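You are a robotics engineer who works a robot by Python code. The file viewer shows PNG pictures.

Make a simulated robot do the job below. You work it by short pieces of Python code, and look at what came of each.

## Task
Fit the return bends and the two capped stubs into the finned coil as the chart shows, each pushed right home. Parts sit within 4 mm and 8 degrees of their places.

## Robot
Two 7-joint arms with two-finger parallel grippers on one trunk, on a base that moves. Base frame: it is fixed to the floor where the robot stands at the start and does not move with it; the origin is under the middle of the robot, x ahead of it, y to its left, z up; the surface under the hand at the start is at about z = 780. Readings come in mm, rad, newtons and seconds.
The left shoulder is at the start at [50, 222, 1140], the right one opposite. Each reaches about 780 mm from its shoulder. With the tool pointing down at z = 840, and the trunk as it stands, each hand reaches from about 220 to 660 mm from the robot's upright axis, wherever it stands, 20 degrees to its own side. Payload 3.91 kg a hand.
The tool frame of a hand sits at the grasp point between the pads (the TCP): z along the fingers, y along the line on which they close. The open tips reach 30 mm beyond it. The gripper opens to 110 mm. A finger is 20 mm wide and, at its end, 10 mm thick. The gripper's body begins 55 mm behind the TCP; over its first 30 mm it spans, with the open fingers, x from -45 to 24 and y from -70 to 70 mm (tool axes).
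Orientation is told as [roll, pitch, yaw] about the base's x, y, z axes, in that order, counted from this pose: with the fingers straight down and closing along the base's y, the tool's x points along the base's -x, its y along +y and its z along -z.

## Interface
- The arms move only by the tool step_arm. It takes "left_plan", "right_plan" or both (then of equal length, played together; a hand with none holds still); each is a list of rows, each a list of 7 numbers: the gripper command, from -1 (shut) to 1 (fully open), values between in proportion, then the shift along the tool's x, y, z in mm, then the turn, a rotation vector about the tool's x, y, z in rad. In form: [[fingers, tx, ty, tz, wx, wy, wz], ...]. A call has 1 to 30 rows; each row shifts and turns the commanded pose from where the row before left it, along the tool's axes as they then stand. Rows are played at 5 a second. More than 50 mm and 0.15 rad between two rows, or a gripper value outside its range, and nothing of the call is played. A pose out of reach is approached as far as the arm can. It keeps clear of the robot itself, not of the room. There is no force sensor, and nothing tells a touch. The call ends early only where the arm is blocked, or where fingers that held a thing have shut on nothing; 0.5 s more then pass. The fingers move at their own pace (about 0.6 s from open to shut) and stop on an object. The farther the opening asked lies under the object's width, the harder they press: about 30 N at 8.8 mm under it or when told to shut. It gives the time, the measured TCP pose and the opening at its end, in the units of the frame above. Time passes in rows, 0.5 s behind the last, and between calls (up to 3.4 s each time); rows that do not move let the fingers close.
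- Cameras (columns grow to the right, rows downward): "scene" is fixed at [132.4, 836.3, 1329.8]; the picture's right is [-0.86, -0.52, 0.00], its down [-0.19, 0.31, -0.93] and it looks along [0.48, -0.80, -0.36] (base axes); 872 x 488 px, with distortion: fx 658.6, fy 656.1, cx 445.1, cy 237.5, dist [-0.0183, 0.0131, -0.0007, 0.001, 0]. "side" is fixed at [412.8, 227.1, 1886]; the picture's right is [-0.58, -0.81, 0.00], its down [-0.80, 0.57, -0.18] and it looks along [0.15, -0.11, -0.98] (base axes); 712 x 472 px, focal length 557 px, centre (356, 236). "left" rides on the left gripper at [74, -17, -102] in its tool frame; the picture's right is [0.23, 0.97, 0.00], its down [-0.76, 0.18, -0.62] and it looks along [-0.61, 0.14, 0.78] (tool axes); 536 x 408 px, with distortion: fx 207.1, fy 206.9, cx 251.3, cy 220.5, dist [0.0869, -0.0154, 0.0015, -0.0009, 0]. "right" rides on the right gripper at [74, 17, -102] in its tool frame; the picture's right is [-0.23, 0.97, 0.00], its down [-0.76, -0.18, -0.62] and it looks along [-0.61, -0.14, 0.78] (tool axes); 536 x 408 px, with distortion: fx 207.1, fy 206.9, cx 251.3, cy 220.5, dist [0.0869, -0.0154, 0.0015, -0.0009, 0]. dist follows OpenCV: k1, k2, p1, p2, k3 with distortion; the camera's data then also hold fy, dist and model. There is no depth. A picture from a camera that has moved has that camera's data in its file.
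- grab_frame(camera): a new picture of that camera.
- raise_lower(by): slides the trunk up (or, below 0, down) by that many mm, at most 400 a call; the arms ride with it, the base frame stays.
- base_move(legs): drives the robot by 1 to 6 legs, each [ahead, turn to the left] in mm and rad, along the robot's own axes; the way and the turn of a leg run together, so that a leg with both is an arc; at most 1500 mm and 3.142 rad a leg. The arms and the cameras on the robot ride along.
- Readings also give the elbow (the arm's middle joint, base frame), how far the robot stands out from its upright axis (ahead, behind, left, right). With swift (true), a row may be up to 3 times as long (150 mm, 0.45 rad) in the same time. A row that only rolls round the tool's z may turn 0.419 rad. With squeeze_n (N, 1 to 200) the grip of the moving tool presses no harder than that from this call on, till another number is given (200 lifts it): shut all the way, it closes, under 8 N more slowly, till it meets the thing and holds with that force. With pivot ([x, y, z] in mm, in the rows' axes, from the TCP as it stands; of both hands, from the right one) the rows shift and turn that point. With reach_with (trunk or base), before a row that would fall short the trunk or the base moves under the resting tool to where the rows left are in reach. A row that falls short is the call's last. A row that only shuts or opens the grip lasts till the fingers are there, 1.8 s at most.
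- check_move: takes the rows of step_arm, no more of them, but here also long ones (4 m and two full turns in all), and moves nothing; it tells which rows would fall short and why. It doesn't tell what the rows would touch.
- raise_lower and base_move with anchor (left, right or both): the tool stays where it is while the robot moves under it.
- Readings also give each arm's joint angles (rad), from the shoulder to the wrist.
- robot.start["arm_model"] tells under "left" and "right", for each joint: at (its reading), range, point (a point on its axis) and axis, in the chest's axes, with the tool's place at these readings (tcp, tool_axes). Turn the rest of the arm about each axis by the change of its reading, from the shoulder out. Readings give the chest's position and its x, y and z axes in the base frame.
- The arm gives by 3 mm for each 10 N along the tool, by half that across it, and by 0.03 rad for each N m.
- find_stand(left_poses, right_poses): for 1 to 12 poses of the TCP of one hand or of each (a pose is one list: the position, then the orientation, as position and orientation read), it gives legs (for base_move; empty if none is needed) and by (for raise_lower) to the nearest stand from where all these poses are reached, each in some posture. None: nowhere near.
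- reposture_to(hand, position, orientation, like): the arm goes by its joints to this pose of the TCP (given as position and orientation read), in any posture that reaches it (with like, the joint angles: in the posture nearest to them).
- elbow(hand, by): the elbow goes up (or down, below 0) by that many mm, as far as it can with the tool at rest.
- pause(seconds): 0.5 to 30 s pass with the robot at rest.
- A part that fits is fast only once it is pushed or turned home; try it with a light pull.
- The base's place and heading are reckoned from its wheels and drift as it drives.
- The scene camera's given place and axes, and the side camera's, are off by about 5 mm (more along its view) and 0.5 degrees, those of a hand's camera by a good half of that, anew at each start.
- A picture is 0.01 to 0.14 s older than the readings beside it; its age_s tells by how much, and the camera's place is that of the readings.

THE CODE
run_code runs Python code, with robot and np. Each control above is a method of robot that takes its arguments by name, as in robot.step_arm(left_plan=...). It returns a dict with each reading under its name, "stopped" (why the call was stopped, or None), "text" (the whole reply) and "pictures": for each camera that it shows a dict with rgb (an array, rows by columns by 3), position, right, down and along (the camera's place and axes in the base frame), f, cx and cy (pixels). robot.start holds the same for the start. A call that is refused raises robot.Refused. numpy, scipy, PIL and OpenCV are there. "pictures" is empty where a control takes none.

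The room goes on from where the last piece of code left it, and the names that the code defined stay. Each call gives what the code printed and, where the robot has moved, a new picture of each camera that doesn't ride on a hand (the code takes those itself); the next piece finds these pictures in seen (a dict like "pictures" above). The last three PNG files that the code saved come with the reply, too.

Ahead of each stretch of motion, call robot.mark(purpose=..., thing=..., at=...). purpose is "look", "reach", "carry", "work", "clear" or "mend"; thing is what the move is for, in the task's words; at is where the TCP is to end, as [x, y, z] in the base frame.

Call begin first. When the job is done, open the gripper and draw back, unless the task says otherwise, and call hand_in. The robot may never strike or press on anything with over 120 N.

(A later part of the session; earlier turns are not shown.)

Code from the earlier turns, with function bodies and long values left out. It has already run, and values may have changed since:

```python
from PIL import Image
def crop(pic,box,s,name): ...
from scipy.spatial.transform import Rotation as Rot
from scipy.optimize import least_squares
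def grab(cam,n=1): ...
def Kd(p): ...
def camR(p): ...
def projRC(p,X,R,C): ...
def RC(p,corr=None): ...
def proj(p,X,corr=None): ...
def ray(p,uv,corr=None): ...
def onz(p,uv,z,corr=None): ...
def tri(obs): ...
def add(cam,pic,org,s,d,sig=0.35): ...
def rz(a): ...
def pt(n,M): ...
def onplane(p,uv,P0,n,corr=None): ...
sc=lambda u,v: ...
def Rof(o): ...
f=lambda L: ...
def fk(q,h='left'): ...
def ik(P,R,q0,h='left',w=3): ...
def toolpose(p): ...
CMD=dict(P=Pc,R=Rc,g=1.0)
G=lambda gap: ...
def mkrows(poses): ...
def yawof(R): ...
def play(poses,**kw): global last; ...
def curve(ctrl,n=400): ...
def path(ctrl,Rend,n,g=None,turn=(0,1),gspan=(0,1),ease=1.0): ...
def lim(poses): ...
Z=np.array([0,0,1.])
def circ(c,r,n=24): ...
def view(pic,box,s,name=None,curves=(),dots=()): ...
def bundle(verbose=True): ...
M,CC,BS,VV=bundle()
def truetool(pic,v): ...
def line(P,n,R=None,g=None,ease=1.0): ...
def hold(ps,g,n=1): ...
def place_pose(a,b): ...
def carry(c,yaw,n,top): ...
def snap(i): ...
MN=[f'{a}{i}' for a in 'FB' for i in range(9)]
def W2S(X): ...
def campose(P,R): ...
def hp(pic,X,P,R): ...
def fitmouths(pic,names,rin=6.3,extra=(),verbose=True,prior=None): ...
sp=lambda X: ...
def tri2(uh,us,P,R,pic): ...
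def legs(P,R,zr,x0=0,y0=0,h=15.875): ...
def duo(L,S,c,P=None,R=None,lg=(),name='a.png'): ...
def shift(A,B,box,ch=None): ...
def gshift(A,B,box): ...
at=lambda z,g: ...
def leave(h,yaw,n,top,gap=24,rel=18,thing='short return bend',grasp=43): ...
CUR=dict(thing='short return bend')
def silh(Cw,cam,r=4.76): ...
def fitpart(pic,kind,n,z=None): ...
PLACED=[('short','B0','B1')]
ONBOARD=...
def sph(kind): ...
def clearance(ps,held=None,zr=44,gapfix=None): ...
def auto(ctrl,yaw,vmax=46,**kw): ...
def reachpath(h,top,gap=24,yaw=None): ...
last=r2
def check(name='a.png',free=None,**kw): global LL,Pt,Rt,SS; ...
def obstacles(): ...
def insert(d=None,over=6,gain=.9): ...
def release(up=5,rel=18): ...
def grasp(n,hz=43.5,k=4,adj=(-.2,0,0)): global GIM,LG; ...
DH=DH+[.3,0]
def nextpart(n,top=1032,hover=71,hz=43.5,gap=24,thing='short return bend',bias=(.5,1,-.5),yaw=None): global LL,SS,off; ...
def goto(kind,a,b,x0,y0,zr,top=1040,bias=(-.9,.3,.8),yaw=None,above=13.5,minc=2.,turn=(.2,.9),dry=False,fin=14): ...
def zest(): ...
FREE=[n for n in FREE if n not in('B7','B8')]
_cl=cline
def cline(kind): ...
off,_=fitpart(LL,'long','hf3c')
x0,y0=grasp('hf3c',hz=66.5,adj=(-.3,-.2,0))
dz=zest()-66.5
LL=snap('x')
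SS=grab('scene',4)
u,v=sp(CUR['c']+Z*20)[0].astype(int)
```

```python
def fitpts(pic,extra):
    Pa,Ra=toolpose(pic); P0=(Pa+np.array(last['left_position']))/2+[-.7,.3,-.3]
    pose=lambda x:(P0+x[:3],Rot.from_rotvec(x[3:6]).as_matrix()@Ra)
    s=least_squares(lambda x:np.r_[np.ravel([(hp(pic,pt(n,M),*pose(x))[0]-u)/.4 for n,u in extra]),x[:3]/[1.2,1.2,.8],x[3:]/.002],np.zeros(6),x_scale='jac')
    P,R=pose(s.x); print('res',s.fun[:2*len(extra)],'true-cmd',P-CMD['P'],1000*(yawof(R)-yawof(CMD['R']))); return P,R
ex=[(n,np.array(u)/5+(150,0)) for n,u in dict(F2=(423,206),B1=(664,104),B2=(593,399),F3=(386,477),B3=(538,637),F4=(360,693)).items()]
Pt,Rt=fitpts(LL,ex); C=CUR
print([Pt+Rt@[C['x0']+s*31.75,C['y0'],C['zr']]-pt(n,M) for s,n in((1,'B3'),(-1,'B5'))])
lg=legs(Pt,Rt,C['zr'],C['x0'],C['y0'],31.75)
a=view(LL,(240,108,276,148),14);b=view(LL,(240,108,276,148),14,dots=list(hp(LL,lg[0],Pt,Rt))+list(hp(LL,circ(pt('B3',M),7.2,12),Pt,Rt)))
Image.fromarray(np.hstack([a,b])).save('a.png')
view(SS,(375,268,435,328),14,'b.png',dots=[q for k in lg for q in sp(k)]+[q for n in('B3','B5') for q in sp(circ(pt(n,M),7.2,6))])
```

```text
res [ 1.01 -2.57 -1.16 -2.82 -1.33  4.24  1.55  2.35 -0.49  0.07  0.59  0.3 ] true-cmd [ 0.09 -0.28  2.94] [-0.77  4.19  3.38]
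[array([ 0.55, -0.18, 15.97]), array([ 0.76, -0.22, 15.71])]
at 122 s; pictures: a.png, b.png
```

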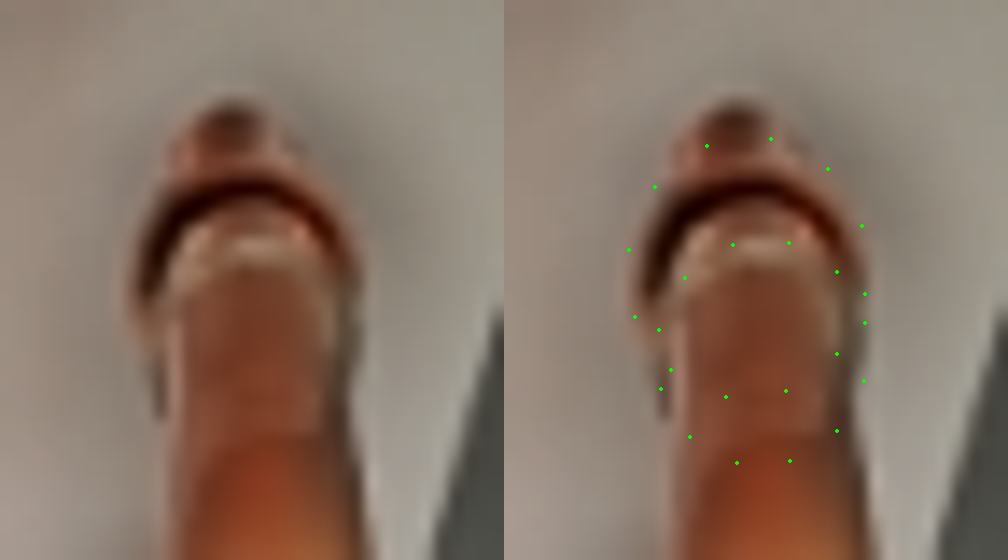

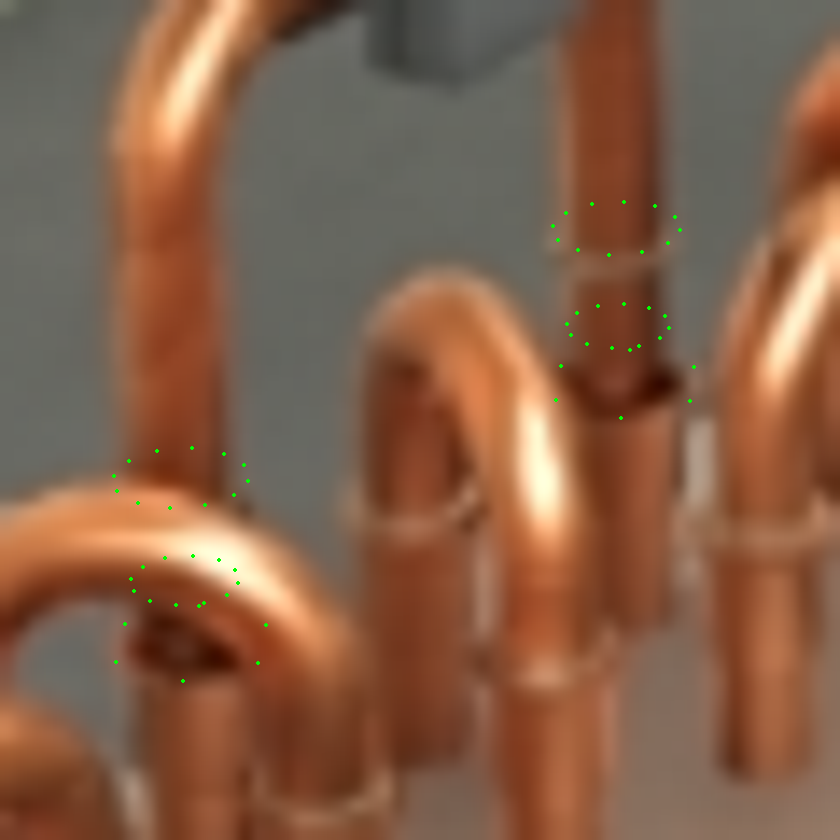

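```python
CUR['err']=np.array([.5,.3,14.3])
r=insert(d=(-.5,-.2),over=5.5); FREE=[n for n in FREE if n not in('B3','B5')]
LL=snap('x'); SS=grab('scene',4)
Image.fromarray(np.hstack([view(LL,(205,105,285,225),6),view(SS,(370,258,442,330),10,dots=[q for n in('B3','B5') for q in sp(circ(pt(n,M)+Z,7.2,6))])])).save('a.png')
```

```text
t 123.5 stopped None cmd [ 564.05  224.49 1010.91] meas-cmd [0.15 0.11 7.39] rot mrad [ 7.   0.  -0.1] gap 8.2 elbow [353.4, 419.9, 1251.0] chest [103.6, -28.2, 1230.2]
cam-cmd [-0.2  -1.4   8.86] [ 7.92 -0.47  1.97]
at 124 s; pictures: scene, side, a.png
```

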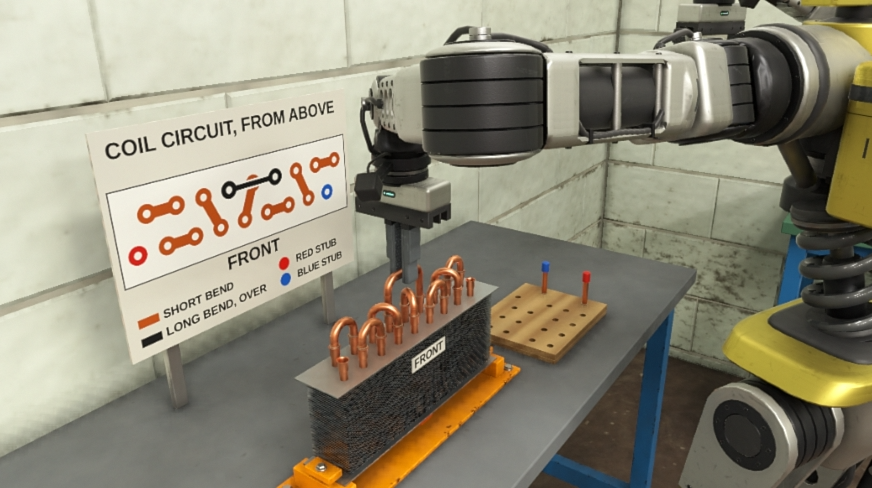

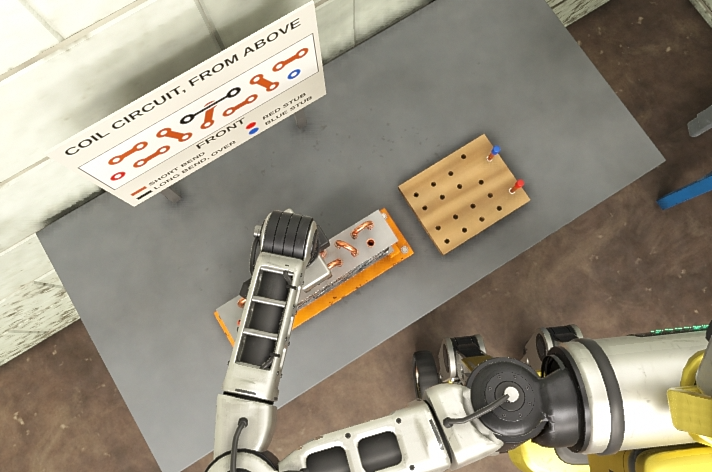

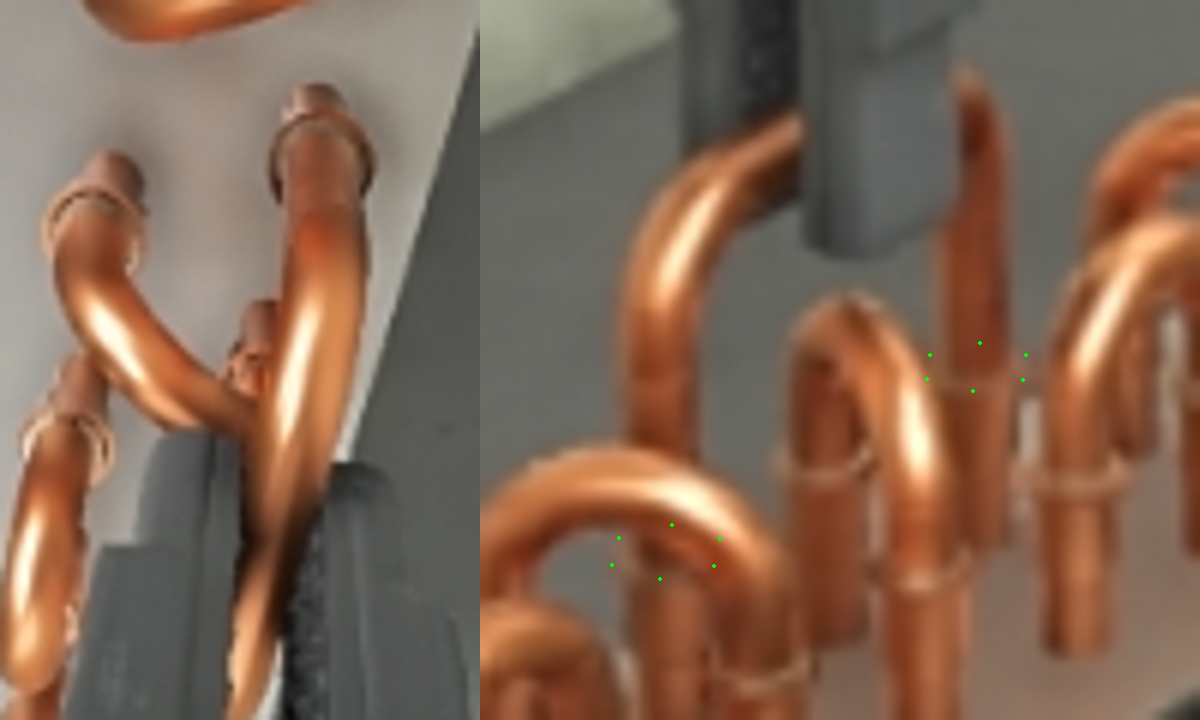

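```python
PLACED.append(('long','B3','B5'))
release(5); nextpart('hn4c',top=1050,hover=100,hz=68,gap=28,thing='red capped stub',bias=(-.5,.8,-.5))
view(LL,(200,100,310,215),7,'b.png')
view(SS,(555,235,615,315),10,'c.png',dots=[sp(pt('hn4c',M)+Z*z)[0] for z in range(0,61,10)])
```

```text
t 124.2 stopped None cmd [ 564.05  224.49 1015.91] meas-cmd [0.15 1.21 2.89] rot mrad [-2.   2.  -0.1] gap 18.1 elbow [359.1, 420.3, 1248.7] chest [103.3, -27.8, 1228.8]
[3.9, 4.1, 5.8, 16.2, 18.3, 33.7, 41.6, 43.4, 61.3, 89.0, 123.5, 151.2, 151.0, 128.1, 97.8, 69.0, 44.4, 26.0, 15.0, 11.5]
t 128.5 stopped None cmd [ 467.93 -195.91  896.37] meas-cmd [0.37 1.51 0.43] rot mrad [ 0.   0.  -3.6] gap 28.3 elbow [530.5, 86.7, 1114.4] chest [103.5, -27.8, 1228.9]
cam-cmd [ 0.92  0.5  -0.36] [ 0.62  1.3  -3.42]
part-tcp [  0.91  -0.11 -99.66] score 0.086
at 129 s; pictures: scene, side, a.png, b.png, c.png
```

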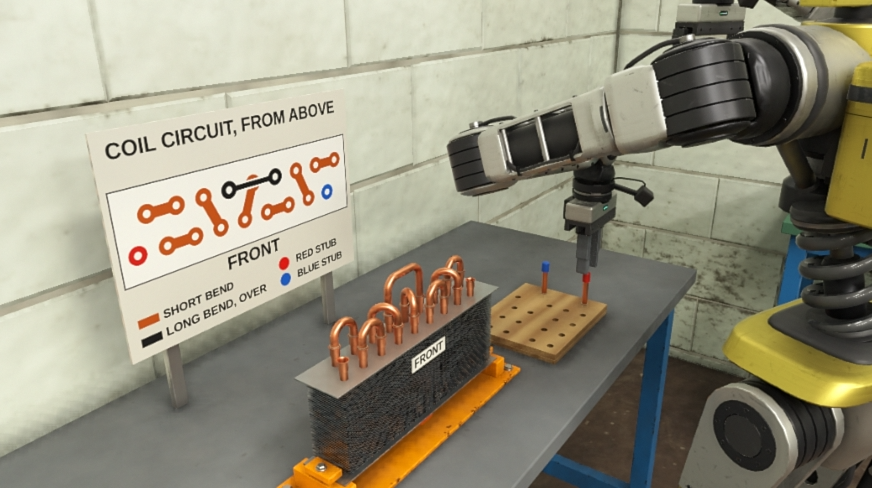

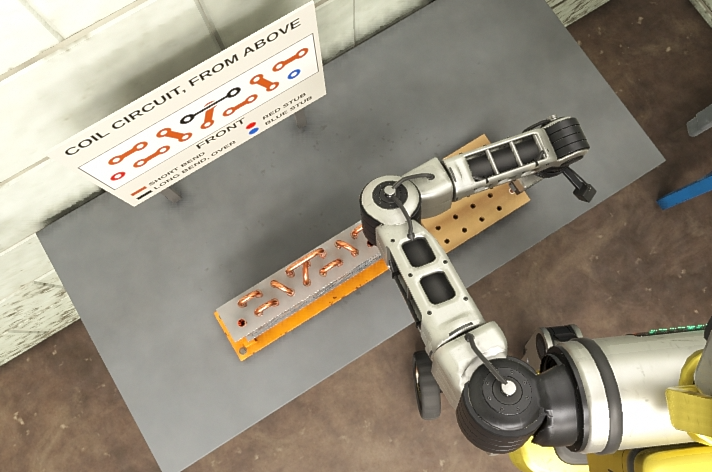

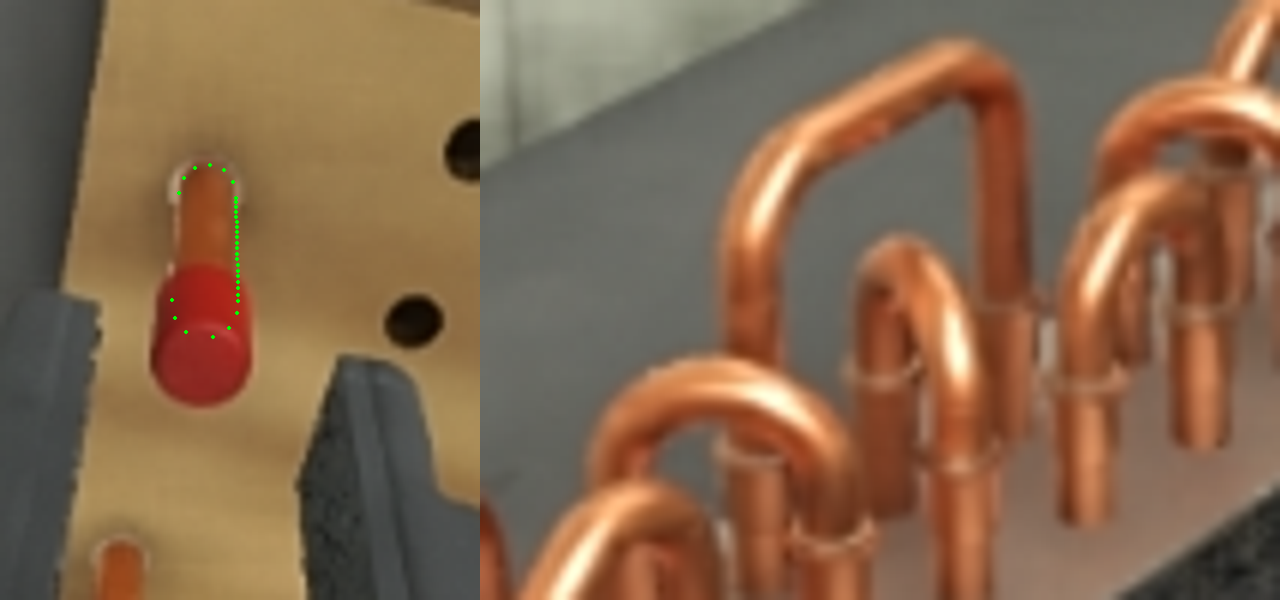

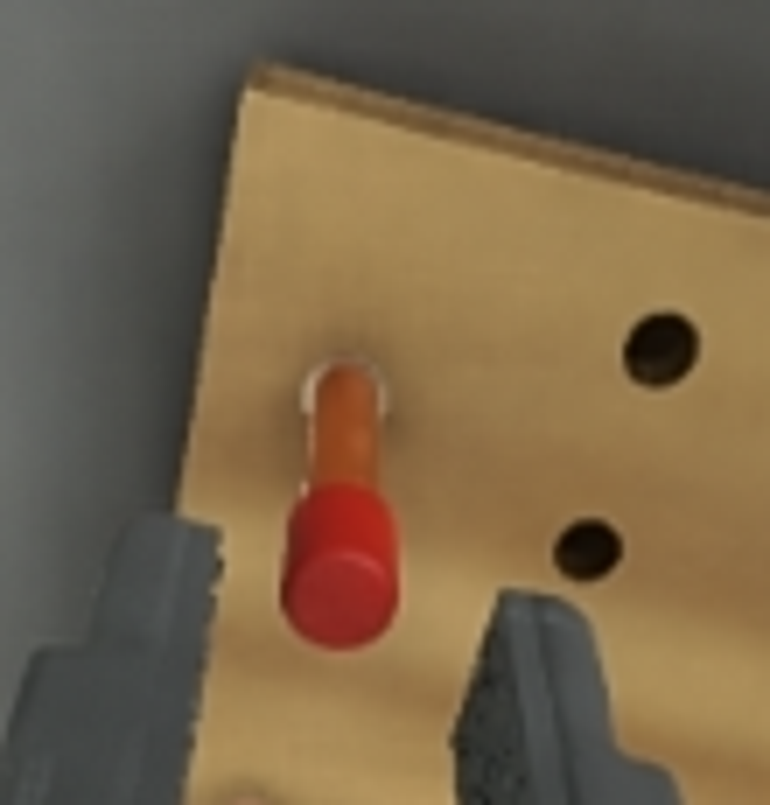

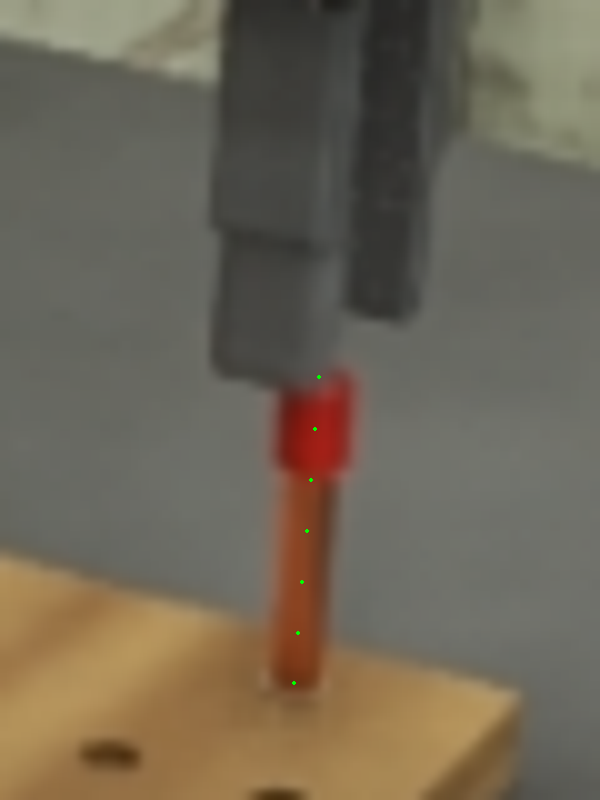

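```python
def graspstub(n,hz=68):
    global LG,GIM
    r=play(hold(line(CMD['P']+off+Z*hz+[-.3,0,0],4),-1)); kind=ONBOARD.pop(n)
    assert 9.5<r['left_finger_gap']<15
    LG=snap('g'); o,GIM=fitpart(LG,kind,n,M['bz']+hz); t=o@Rof([0,0,M['byaw']])
    x0,y0=t[:2]+DH; print('in hand',x0,y0); return x0,y0
x0,y0=graspstub('hn4c'); dz=zest()-68; print(dz)
SS=grab('scene',4)
Image.fromarray(np.hstack([GIM,view(SS,(555,255,615,315),10,dots=[sp(pt('hn4c',M)+Z*z)[0] for z in range(0,61,10)])])).save('g.png')
assert abs(x0)<2.5 and abs(y0)<1.3
r=goto('stub','F0','F0',x0-.4*dz,y0,69+dz,top=1080,bias=(-1.8,0,1.2),fin=28,minc=6,above=14.5,yaw=.5)
check()
```

```text
t 130.2 stopped None cmd [ 468.54 -196.02  864.71] meas-cmd [ 0.16 -0.38  1.29] rot mrad [ 2.   0.  -3.6] gap 12.0 elbow [523.4, 83.2, 1100.3] chest [103.5, -27.7, 1228.9]
cam-cmd [-0.14 -0.5   1.12] [ 2.83  0.25 -5.17]
part-tcp [ -0.35   0.67 -68.  ] score 0.102
in hand -0.4741960893105208 0.5219099602098818
0.7242757818075916
[62.4, 62.9, 62.9, 63.7, 67.8, 68.6, 77.2, 95.0, 119.4, 146.1, 157.7, 125.0, 96.3, 73.8, 51.0, 35.6, 29.6, 24.6, 27.0, 25.9, 22.3, 21.1, 25.4, 25.2, 21.2, 20.5, 20.4]
t 136.0 stopped None cmd [ 546.73  367.99 1034.36] meas-cmd [1.57 1.11 2.24] rot mrad [2. 0. 1.] gap 12.0 elbow [271.0, 434.6, 1260.1] chest [103.5, -27.7, 1228.5]
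cam-cmd [1.03 0.68 2.07] [ 3.47 -0.91  0.46]
fit {'F0': 5} rms 0.92 rin 6.03 true-cmd [3.77 3.4  2.71] [ 3.7  -1.67  0.45] true-read [2.47 2.5  0.55]
ring-mouth [ 5.55  3.68 16.01] [ 5.55  3.68 16.01]
at 136 s; pictures: scene, side, g.png, a.png
```

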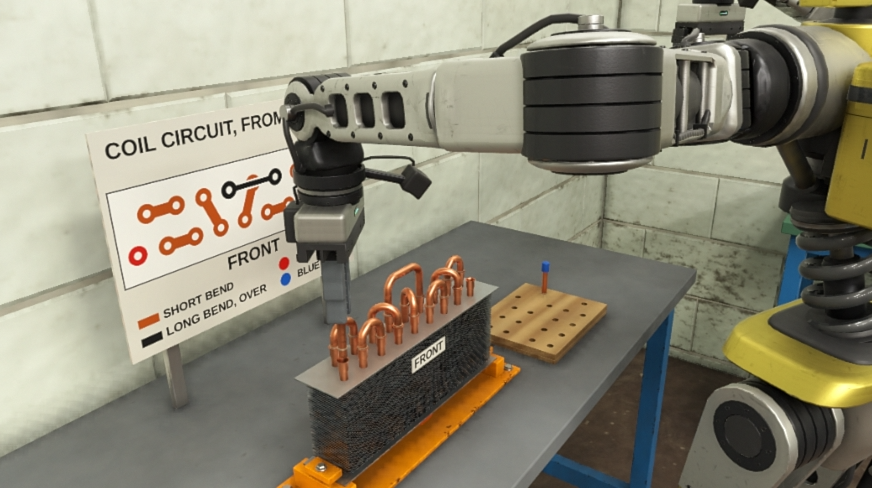

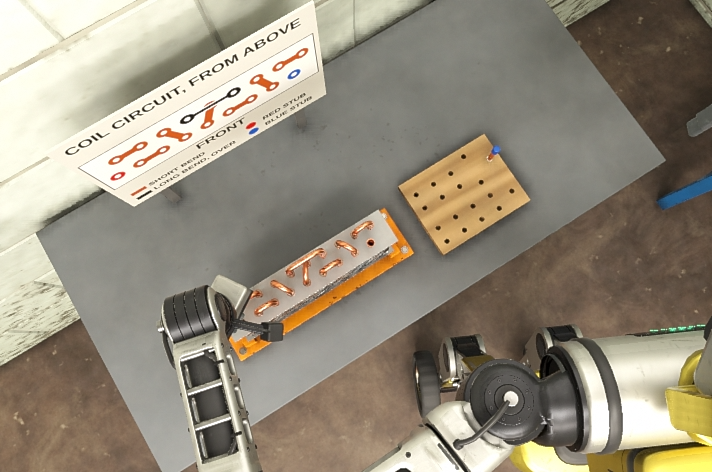

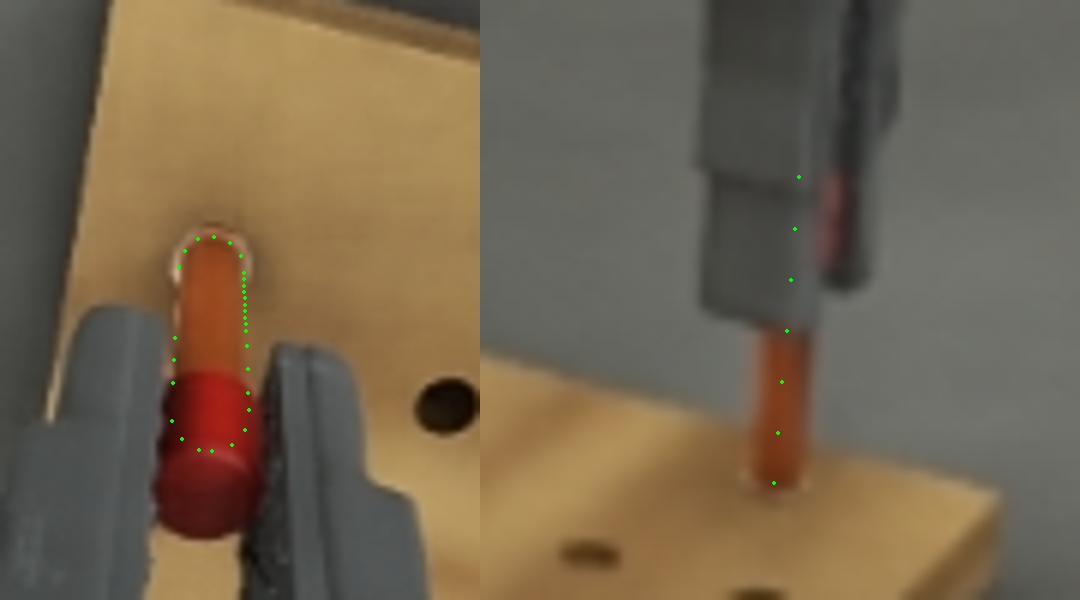

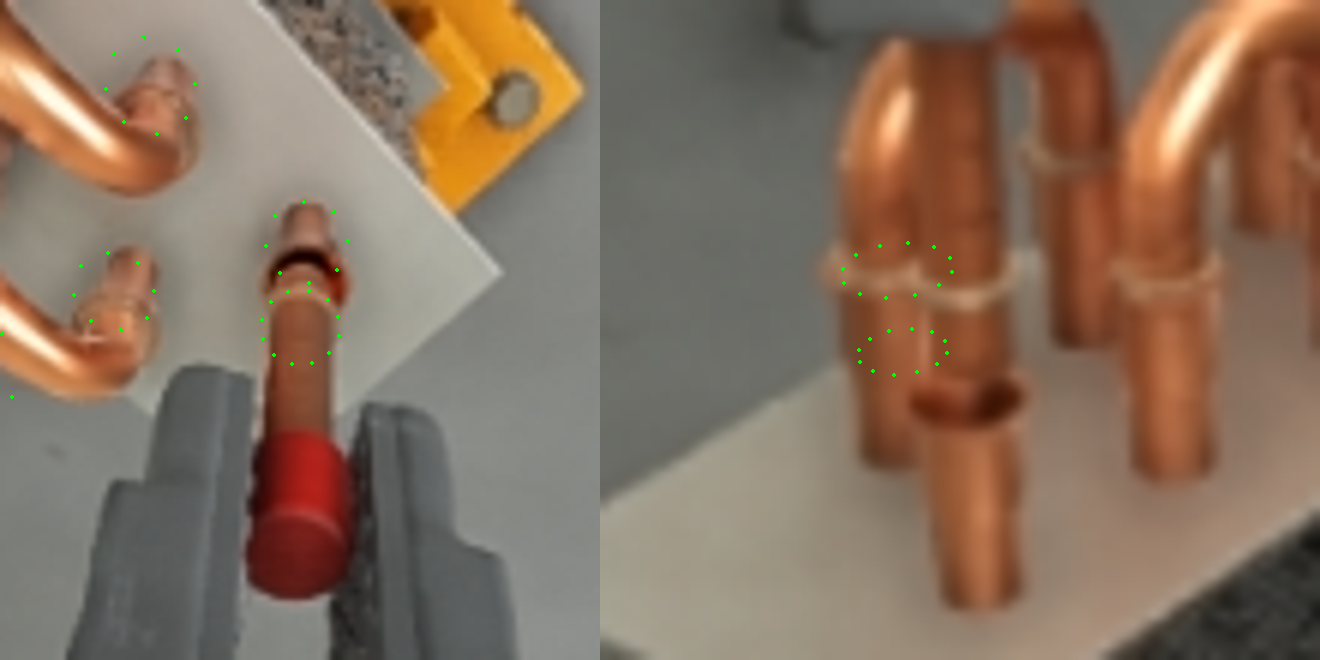

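```python
hc=lambda u,v:np.array([u,v])/6+(200,115)
def scc(a,b):
    u,v=sp(CUR['c']+Z*8)[0].astype(int); return np.array([a-600,b])/10+(u-36,v-33)
Pt,Rt=fitpts(LL,[('F0',hc(307,283)),('pNL',hc(503,272))])
ds=sp(pt('F0',M))[0]-scc(968,402); print(ds)
X,e=tri2(hc(302,322),scc(966,281)+ds,Pt,Rt,LL); print('ring-mouth',X-pt('F0',M),e,'tool',(X-Pt)@Rt)
a=view(LL,(236,146,268,182),15); b=view(LL,(236,146,268,182),15,dots=list(hp(LL,circ(X,5.9,12),Pt,Rt))+list(hp(LL,circ(pt('F0',M),7.1,12),Pt,Rt)))
Image.fromarray(np.hstack([a,b])).save('a.png')
```

```text
res [-0.27  0.06  0.19 -0.63] true-cmd [-0.6  -0.39  1.55] [ 3.21 -0.33  0.7 ]
[ 0.07 -0.37]
ring-mouth [ 0.09 -0.7  14.75] [ 0.05 -0.21 -0.25 -0.11] tool [ 0.39  0.56 69.83]
at 136 s; pictures: a.png
```

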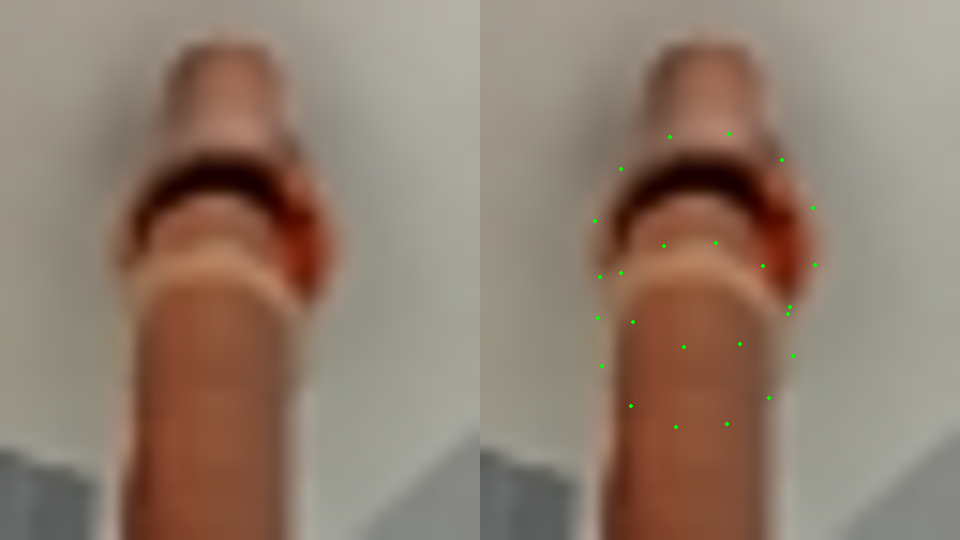

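```python
CUR['err']=X-pt('F0',M)
r=insert(d=(-.1,.6),over=4.5)
LL=snap('x'); SS=grab('scene',4); duo(LL,SS,CUR['c'])
```

```text
t 137.4 stopped None cmd [ 546.63  368.59 1015.11] meas-cmd [-0.13  1.21  6.39] rot mrad [ 2. -4.  1.] gap 12.0 elbow [270.5, 434.0, 1259.3] chest [102.9, -28.2, 1228.7]
cam-cmd [-0.89  1.61  7.15] [ 1.61 -4.34  0.82]
at 137 s; pictures: scene, side, a.png
```

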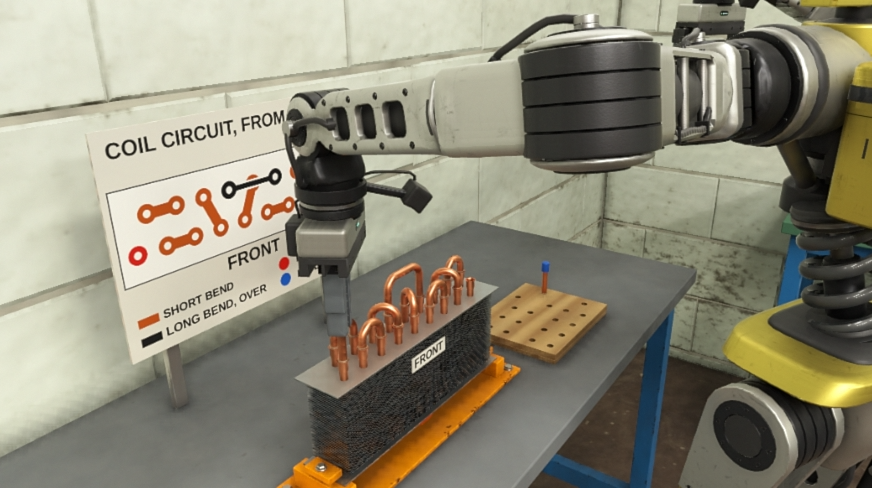

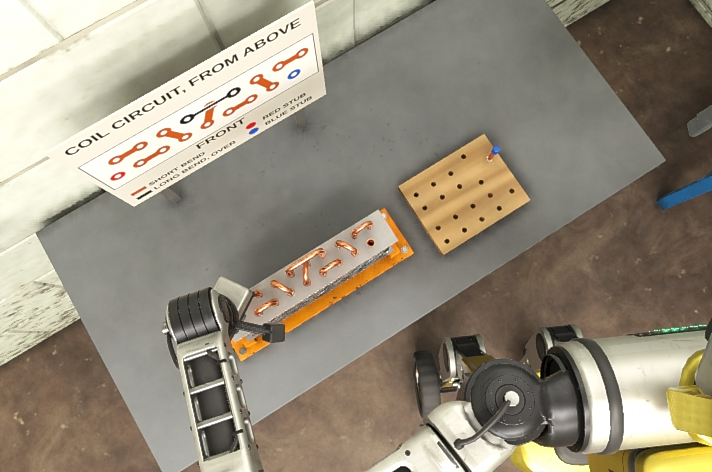

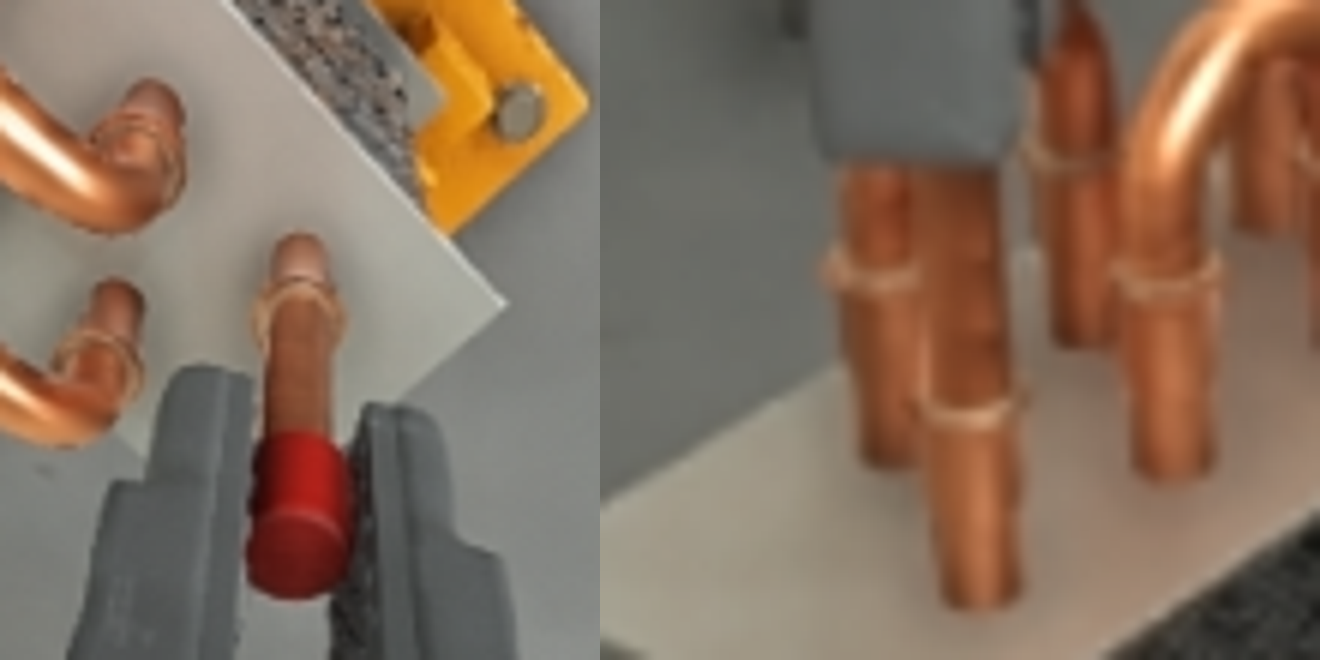

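```python
PLACED.append(('stub','F0','F0')); FREE.remove('F0')
def reachpath(h,top,gap=24,yaw=None):
    s=CMD['P'].copy()
    return auto([s+Z*30,np.r_[s[:2],top+5],np.r_[h[:2]+.22*(s-h)[:2],top+5],np.r_[h[:2],h[2]+70],h+Z*20,h],M['byaw'],g=G(gap),turn=(.2,.9),gspan=(.45,.5))
release(4,rel=28); nextpart('hf4c',top=1058,hover=100,hz=68,gap=28,thing='blue capped stub',bias=(.5,1.5,-.5))
view(SS,(515,225,575,305),8,'c.png',dots=[sp(pt('hf4c',M)+Z*z)[0] for z in range(0,61,10)])
```

```text
t 138.1 stopped None cmd [ 546.63  368.59 1019.11] meas-cmd [-0.43  0.11  0.49] rot mrad [ 4. -4.  1.] gap 28.3 elbow [273.7, 437.7, 1263.1] chest [103.5, -27.7, 1228.4]
[6.1, 6.1, 6.1, 9.7, 15.2, 28.5, 27.0, 27.1, 29.5, 35.6, 49.3, 50.8, 70.7, 103.1, 134.0, 139.7, 111.3, 87.6, 64.4, 41.7, 24.6, 14.3, 11.0]
t 143.3 stopped None cmd [ 548.71 -200.2   896.37] meas-cmd [-0.71  0.6  -0.27] rot mrad [ 2.   1.  -1.6] gap 28.3 elbow [531.7, 82.0, 1129.4] chest [104.8, -27.9, 1231.1]
cam-cmd [-0.86  0.01 -0.52] [ 0.35  2.04 -1.51]
part-tcp [ -8.39  -2.46 -99.37] score 0.051
at 143 s; pictures: scene, side, a.png, c.png
```

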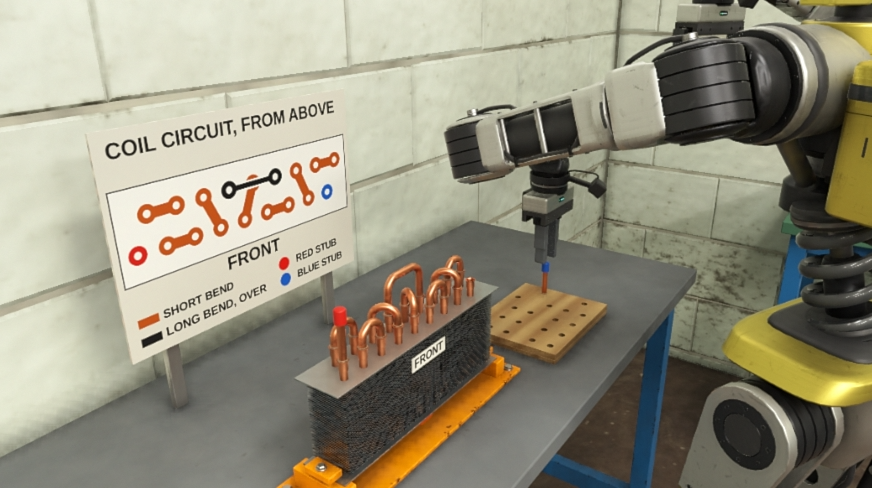

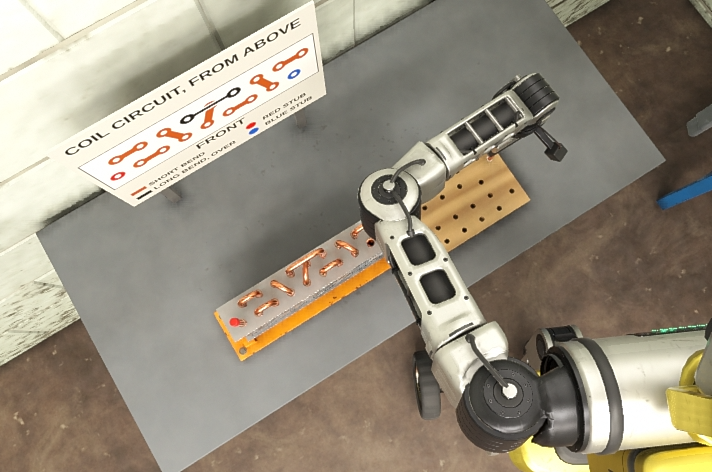

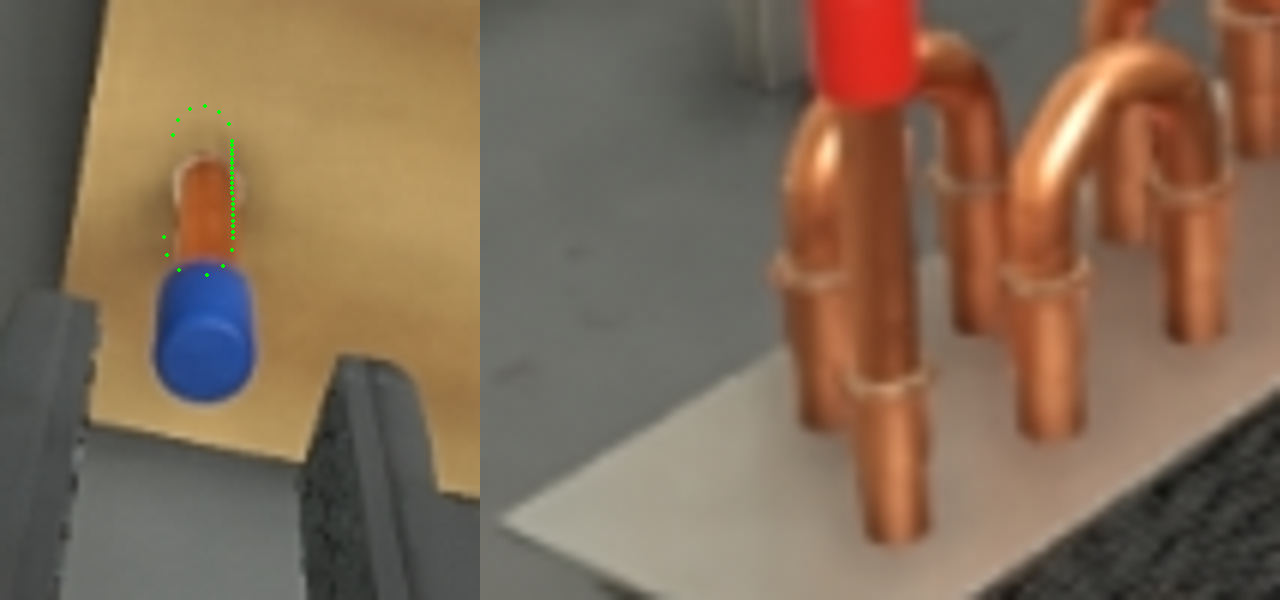

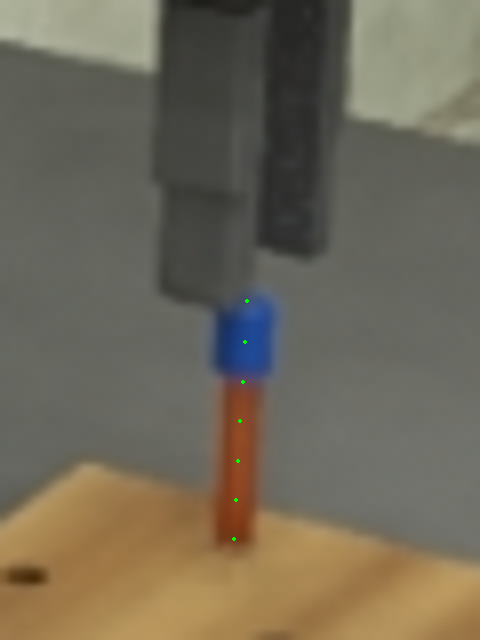

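```python
off=np.array([.5,.6,-99.4])
r=play(hold(line(CMD['P']+off+Z*68+[-.3,0,0],4),-1)); ONBOARD.pop('hf4c'); assert 10.5<r['left_finger_gap']<13.5
LG=snap('g'); dz=zest()-68; print(dz)
r=goto('stub','F8','F8',0.2,.3,69+dz,top=1062,bias=(-1.5,-.3,1.0),fin=16,minc=6,above=14,yaw=.3)
LL=snap('x'); SS=grab('scene',4); duo(LL,SS,CUR['c'])
```

```text
t 144.8 stopped None cmd [ 548.91 -199.6   864.97] meas-cmd [-0.11  0.5  -0.57] rot mrad [ 2.   1.  -1.6] gap 12.2 elbow [526.1, 82.7, 1117.2] chest [104.8, -27.9, 1231.1]
cam-cmd [-0.87  1.37  1.45] [ 1.35  1.32 -1.92]
0.37356955148879933
[193.2, 193.2, 193.5, 196.1, 202.5, 211.0, 219.2, 196.4, 158.2, 120.3, 87.1, 58.6, 31.9, 19.0, 15.9, 16.1, 16.1]
t 148.5 stopped None cmd [ 531.37  115.48 1033.71] meas-cmd [-0.27 -0.18  0.79] rot mrad [ 7.  4. -5.] gap 12.2 elbow [430.9, 382.8, 1229.1] chest [104.8, -27.9, 1230.6]
cam-cmd [-1.74  0.98  2.66] [ 6.23  4.59 -5.71]
at 149 s; pictures: scene, side, a.png
```

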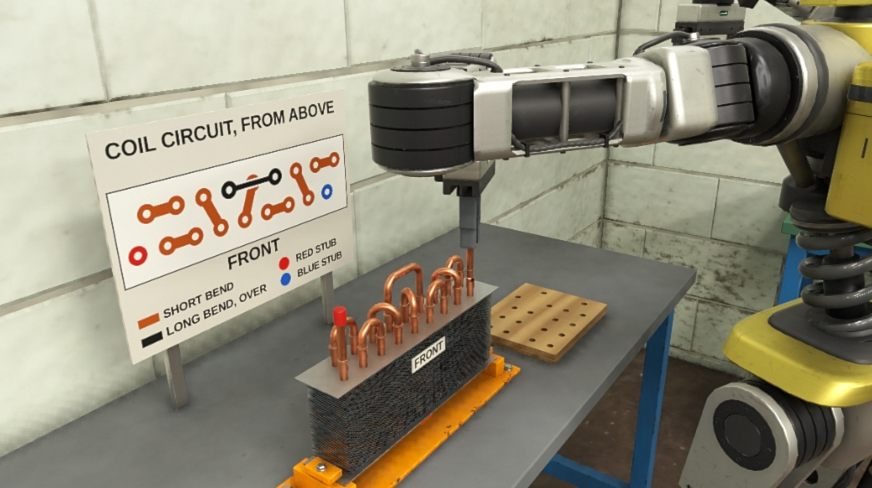

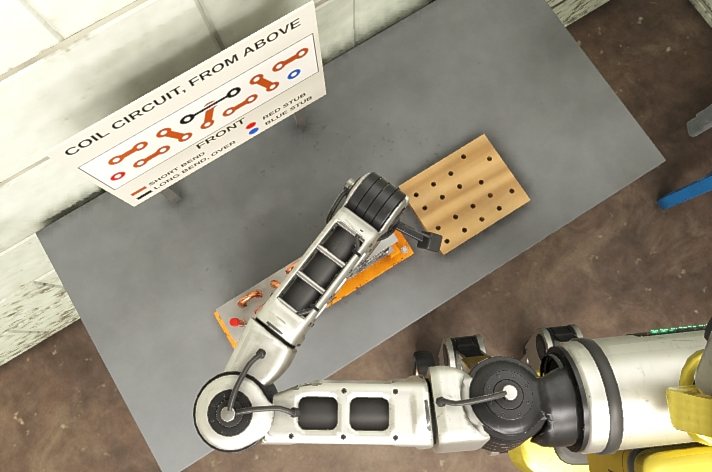

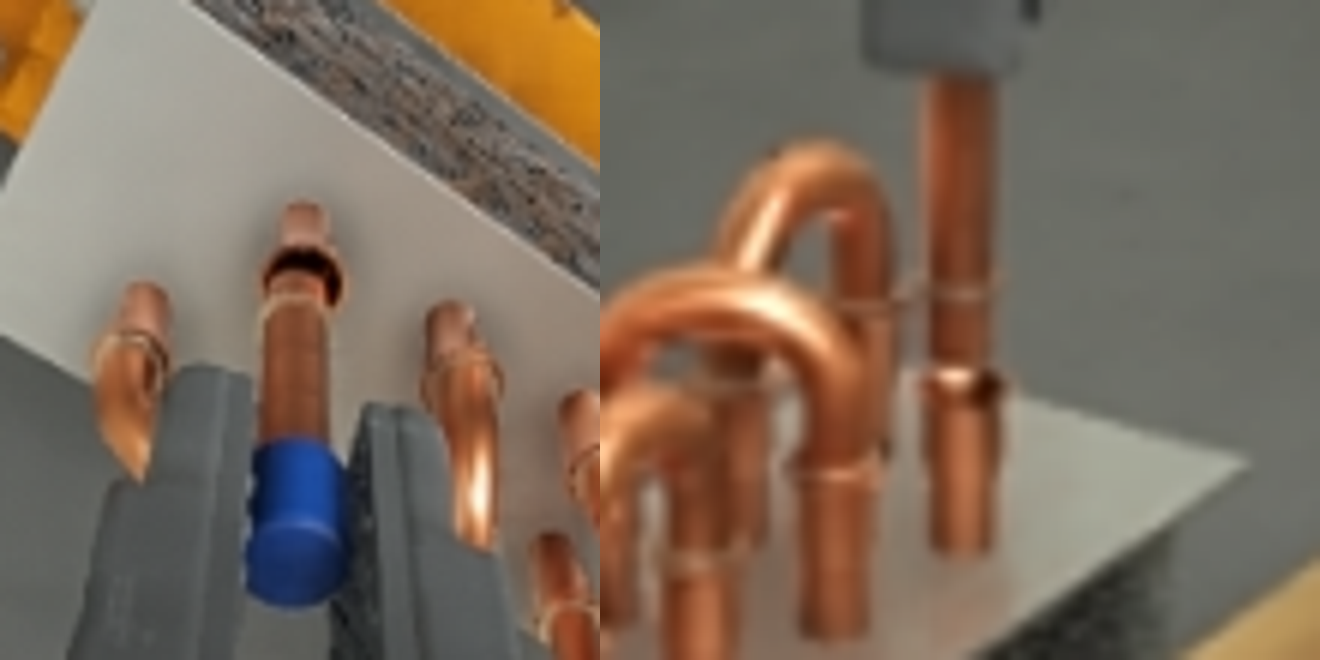

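```python
Pt,Rt=fitpts(LL,[('F8',hc(303,283))])
ds=sp(pt('F8',M))[0]-scc(965,386); print(ds)
X,e=tri2(hc(295,329),scc(958,285)+ds,Pt,Rt,LL); print('ring-mouth',X-pt('F8',M),e,'tool',(X-Pt)@Rt)
a=view(LL,(236,146,268,182),12); b=view(LL,(236,146,268,182),12,dots=list(hp(LL,circ(X,5.9,12),Pt,Rt))+list(hp(LL,circ(pt('F8',M),7.1,12),Pt,Rt)))
Image.fromarray(np.hstack([a,b])).save('a.png')
```

```text
res [-0.44  0.  ] true-cmd [-0.86 -0.75  1.43] [ 5.85  4.5  -5.71]
[-0.1  -0.01]
ring-mouth [ 1.41 -0.39 14.66] [-0.01  0.04  0.06  0.03] tool [-0.87 -0.28 69.14]
at 149 s; pictures: a.png
```

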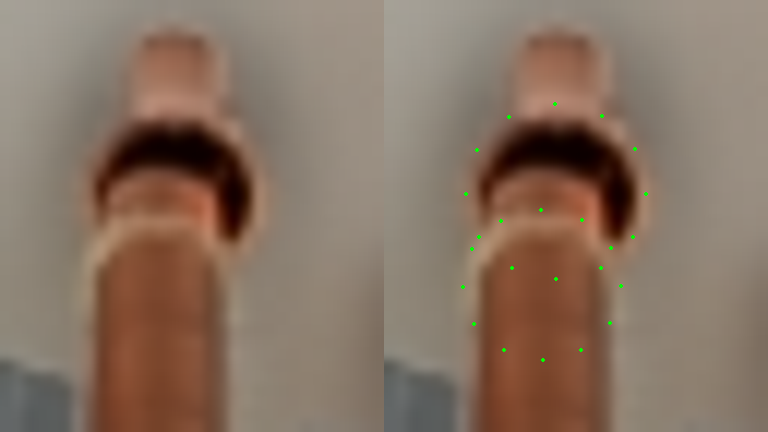

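```python
CUR['err']=X-pt('F8',M)
r=insert(d=(-1.3,.45),over=4.5)
LL=snap('x'); SS=grab('scene',4); duo(LL,SS,CUR['c'])
```

```text
t 149.8 stopped None cmd [ 530.07  115.93 1014.54] meas-cmd [-0.67 -0.93  6.26] rot mrad [ 4.  0. -4.] gap 12.2 elbow [430.6, 388.9, 1227.8] chest [103.5, -26.9, 1231.4]
cam-cmd [-0.64 -0.02  6.83] [ 3.71 -1.43 -3.92]
at 150 s; pictures: scene, side, a.png
```

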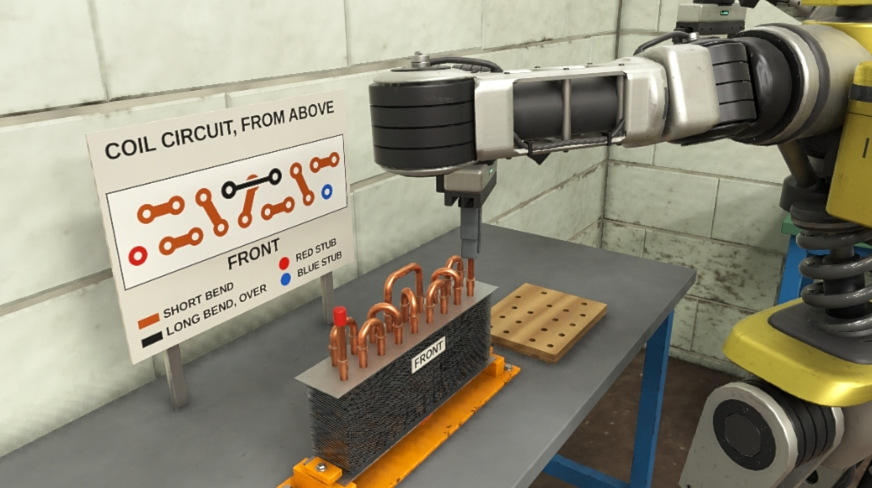

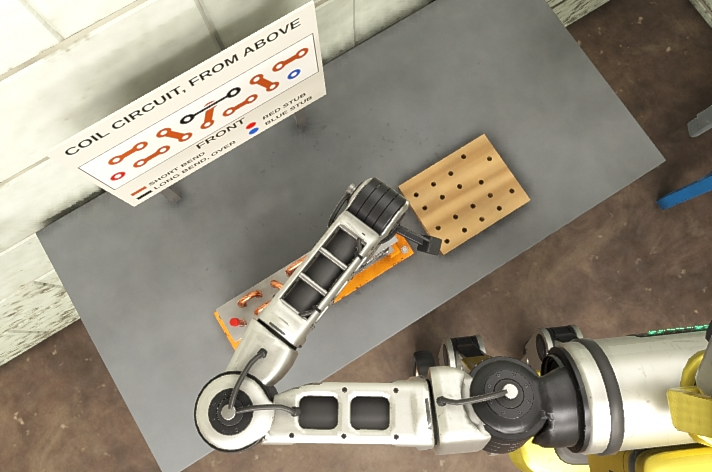

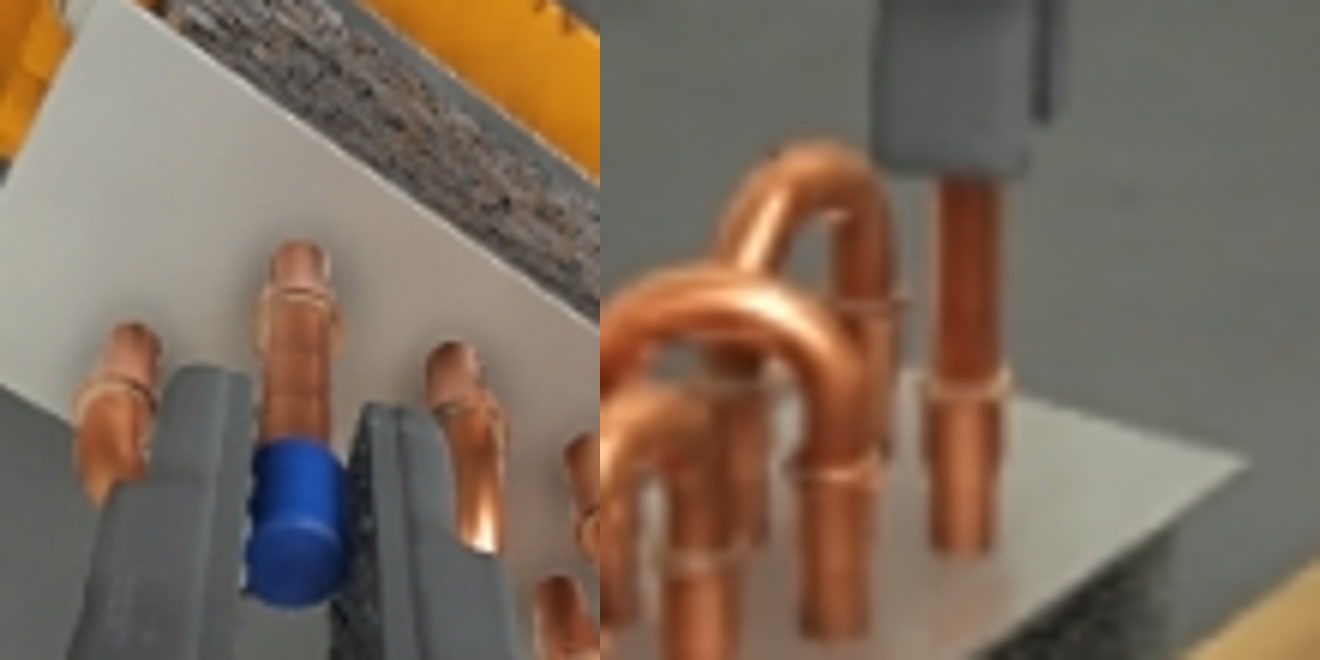

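```python
PLACED.append(('stub','F8','F8'))
s=CMD['P']+Z*4; e=np.array([482,110,1130.]); old=dict(CMD)
pre=[(s,CMD['R'],-1),(s,CMD['R'],G(28))]
CMD.update(P=s,g=G(28)); ps=path([s+Z*45,s+Z*85,e],CMD['R'],8,g=1,gspan=(.35,1)); print(clearance(ps)); CMD.update(old)
t=robot.check_move(left_plan=mkrows(pre+ps))['text']; print(t); assert t.startswith('every')
robot.mark(purpose='clear',thing='blue capped stub',at=[float(v) for v in e])
r=play(pre+ps)
LL=snap('x'); SS=grab('scene',8); SD=grab('side',6)
view(SS,(315,235,495,395),7,'a.png',dots=[sp(pt(n,M)+Z*1)[0] for n in MN]+[sp(pt(n,M)+Z*z)[0] for n in('F0','F8') for z in(30,60.5)])
view(LL,(136,60,536,280),3.3,'b.png')
view(SD,(205,195,425,365),5,'c.png',dots=[proj(SD,W2S(pt(n,M)+Z*60.5),CC['side'])[0] for n in('F0','F8')])
```

```text
[6.5, 6.5, 8.4, 28.6, 52.6, 71.8, 87.0, 98.1]
every row is in reach
t 152.4 stopped None cmd [ 482.  110. 1130.] meas-cmd [0.3 0.3 0.6] rot mrad [-3.  1. -4.] gap 109.9 elbow [431.8, 380.1, 1237.8] chest [103.5, -27.7, 1229.9]
cam-cmd [-0.25  0.12  2.27] [-3.21  3.69 -1.78]
at 152 s; pictures: scene, side, a.png, b.png, c.png
```

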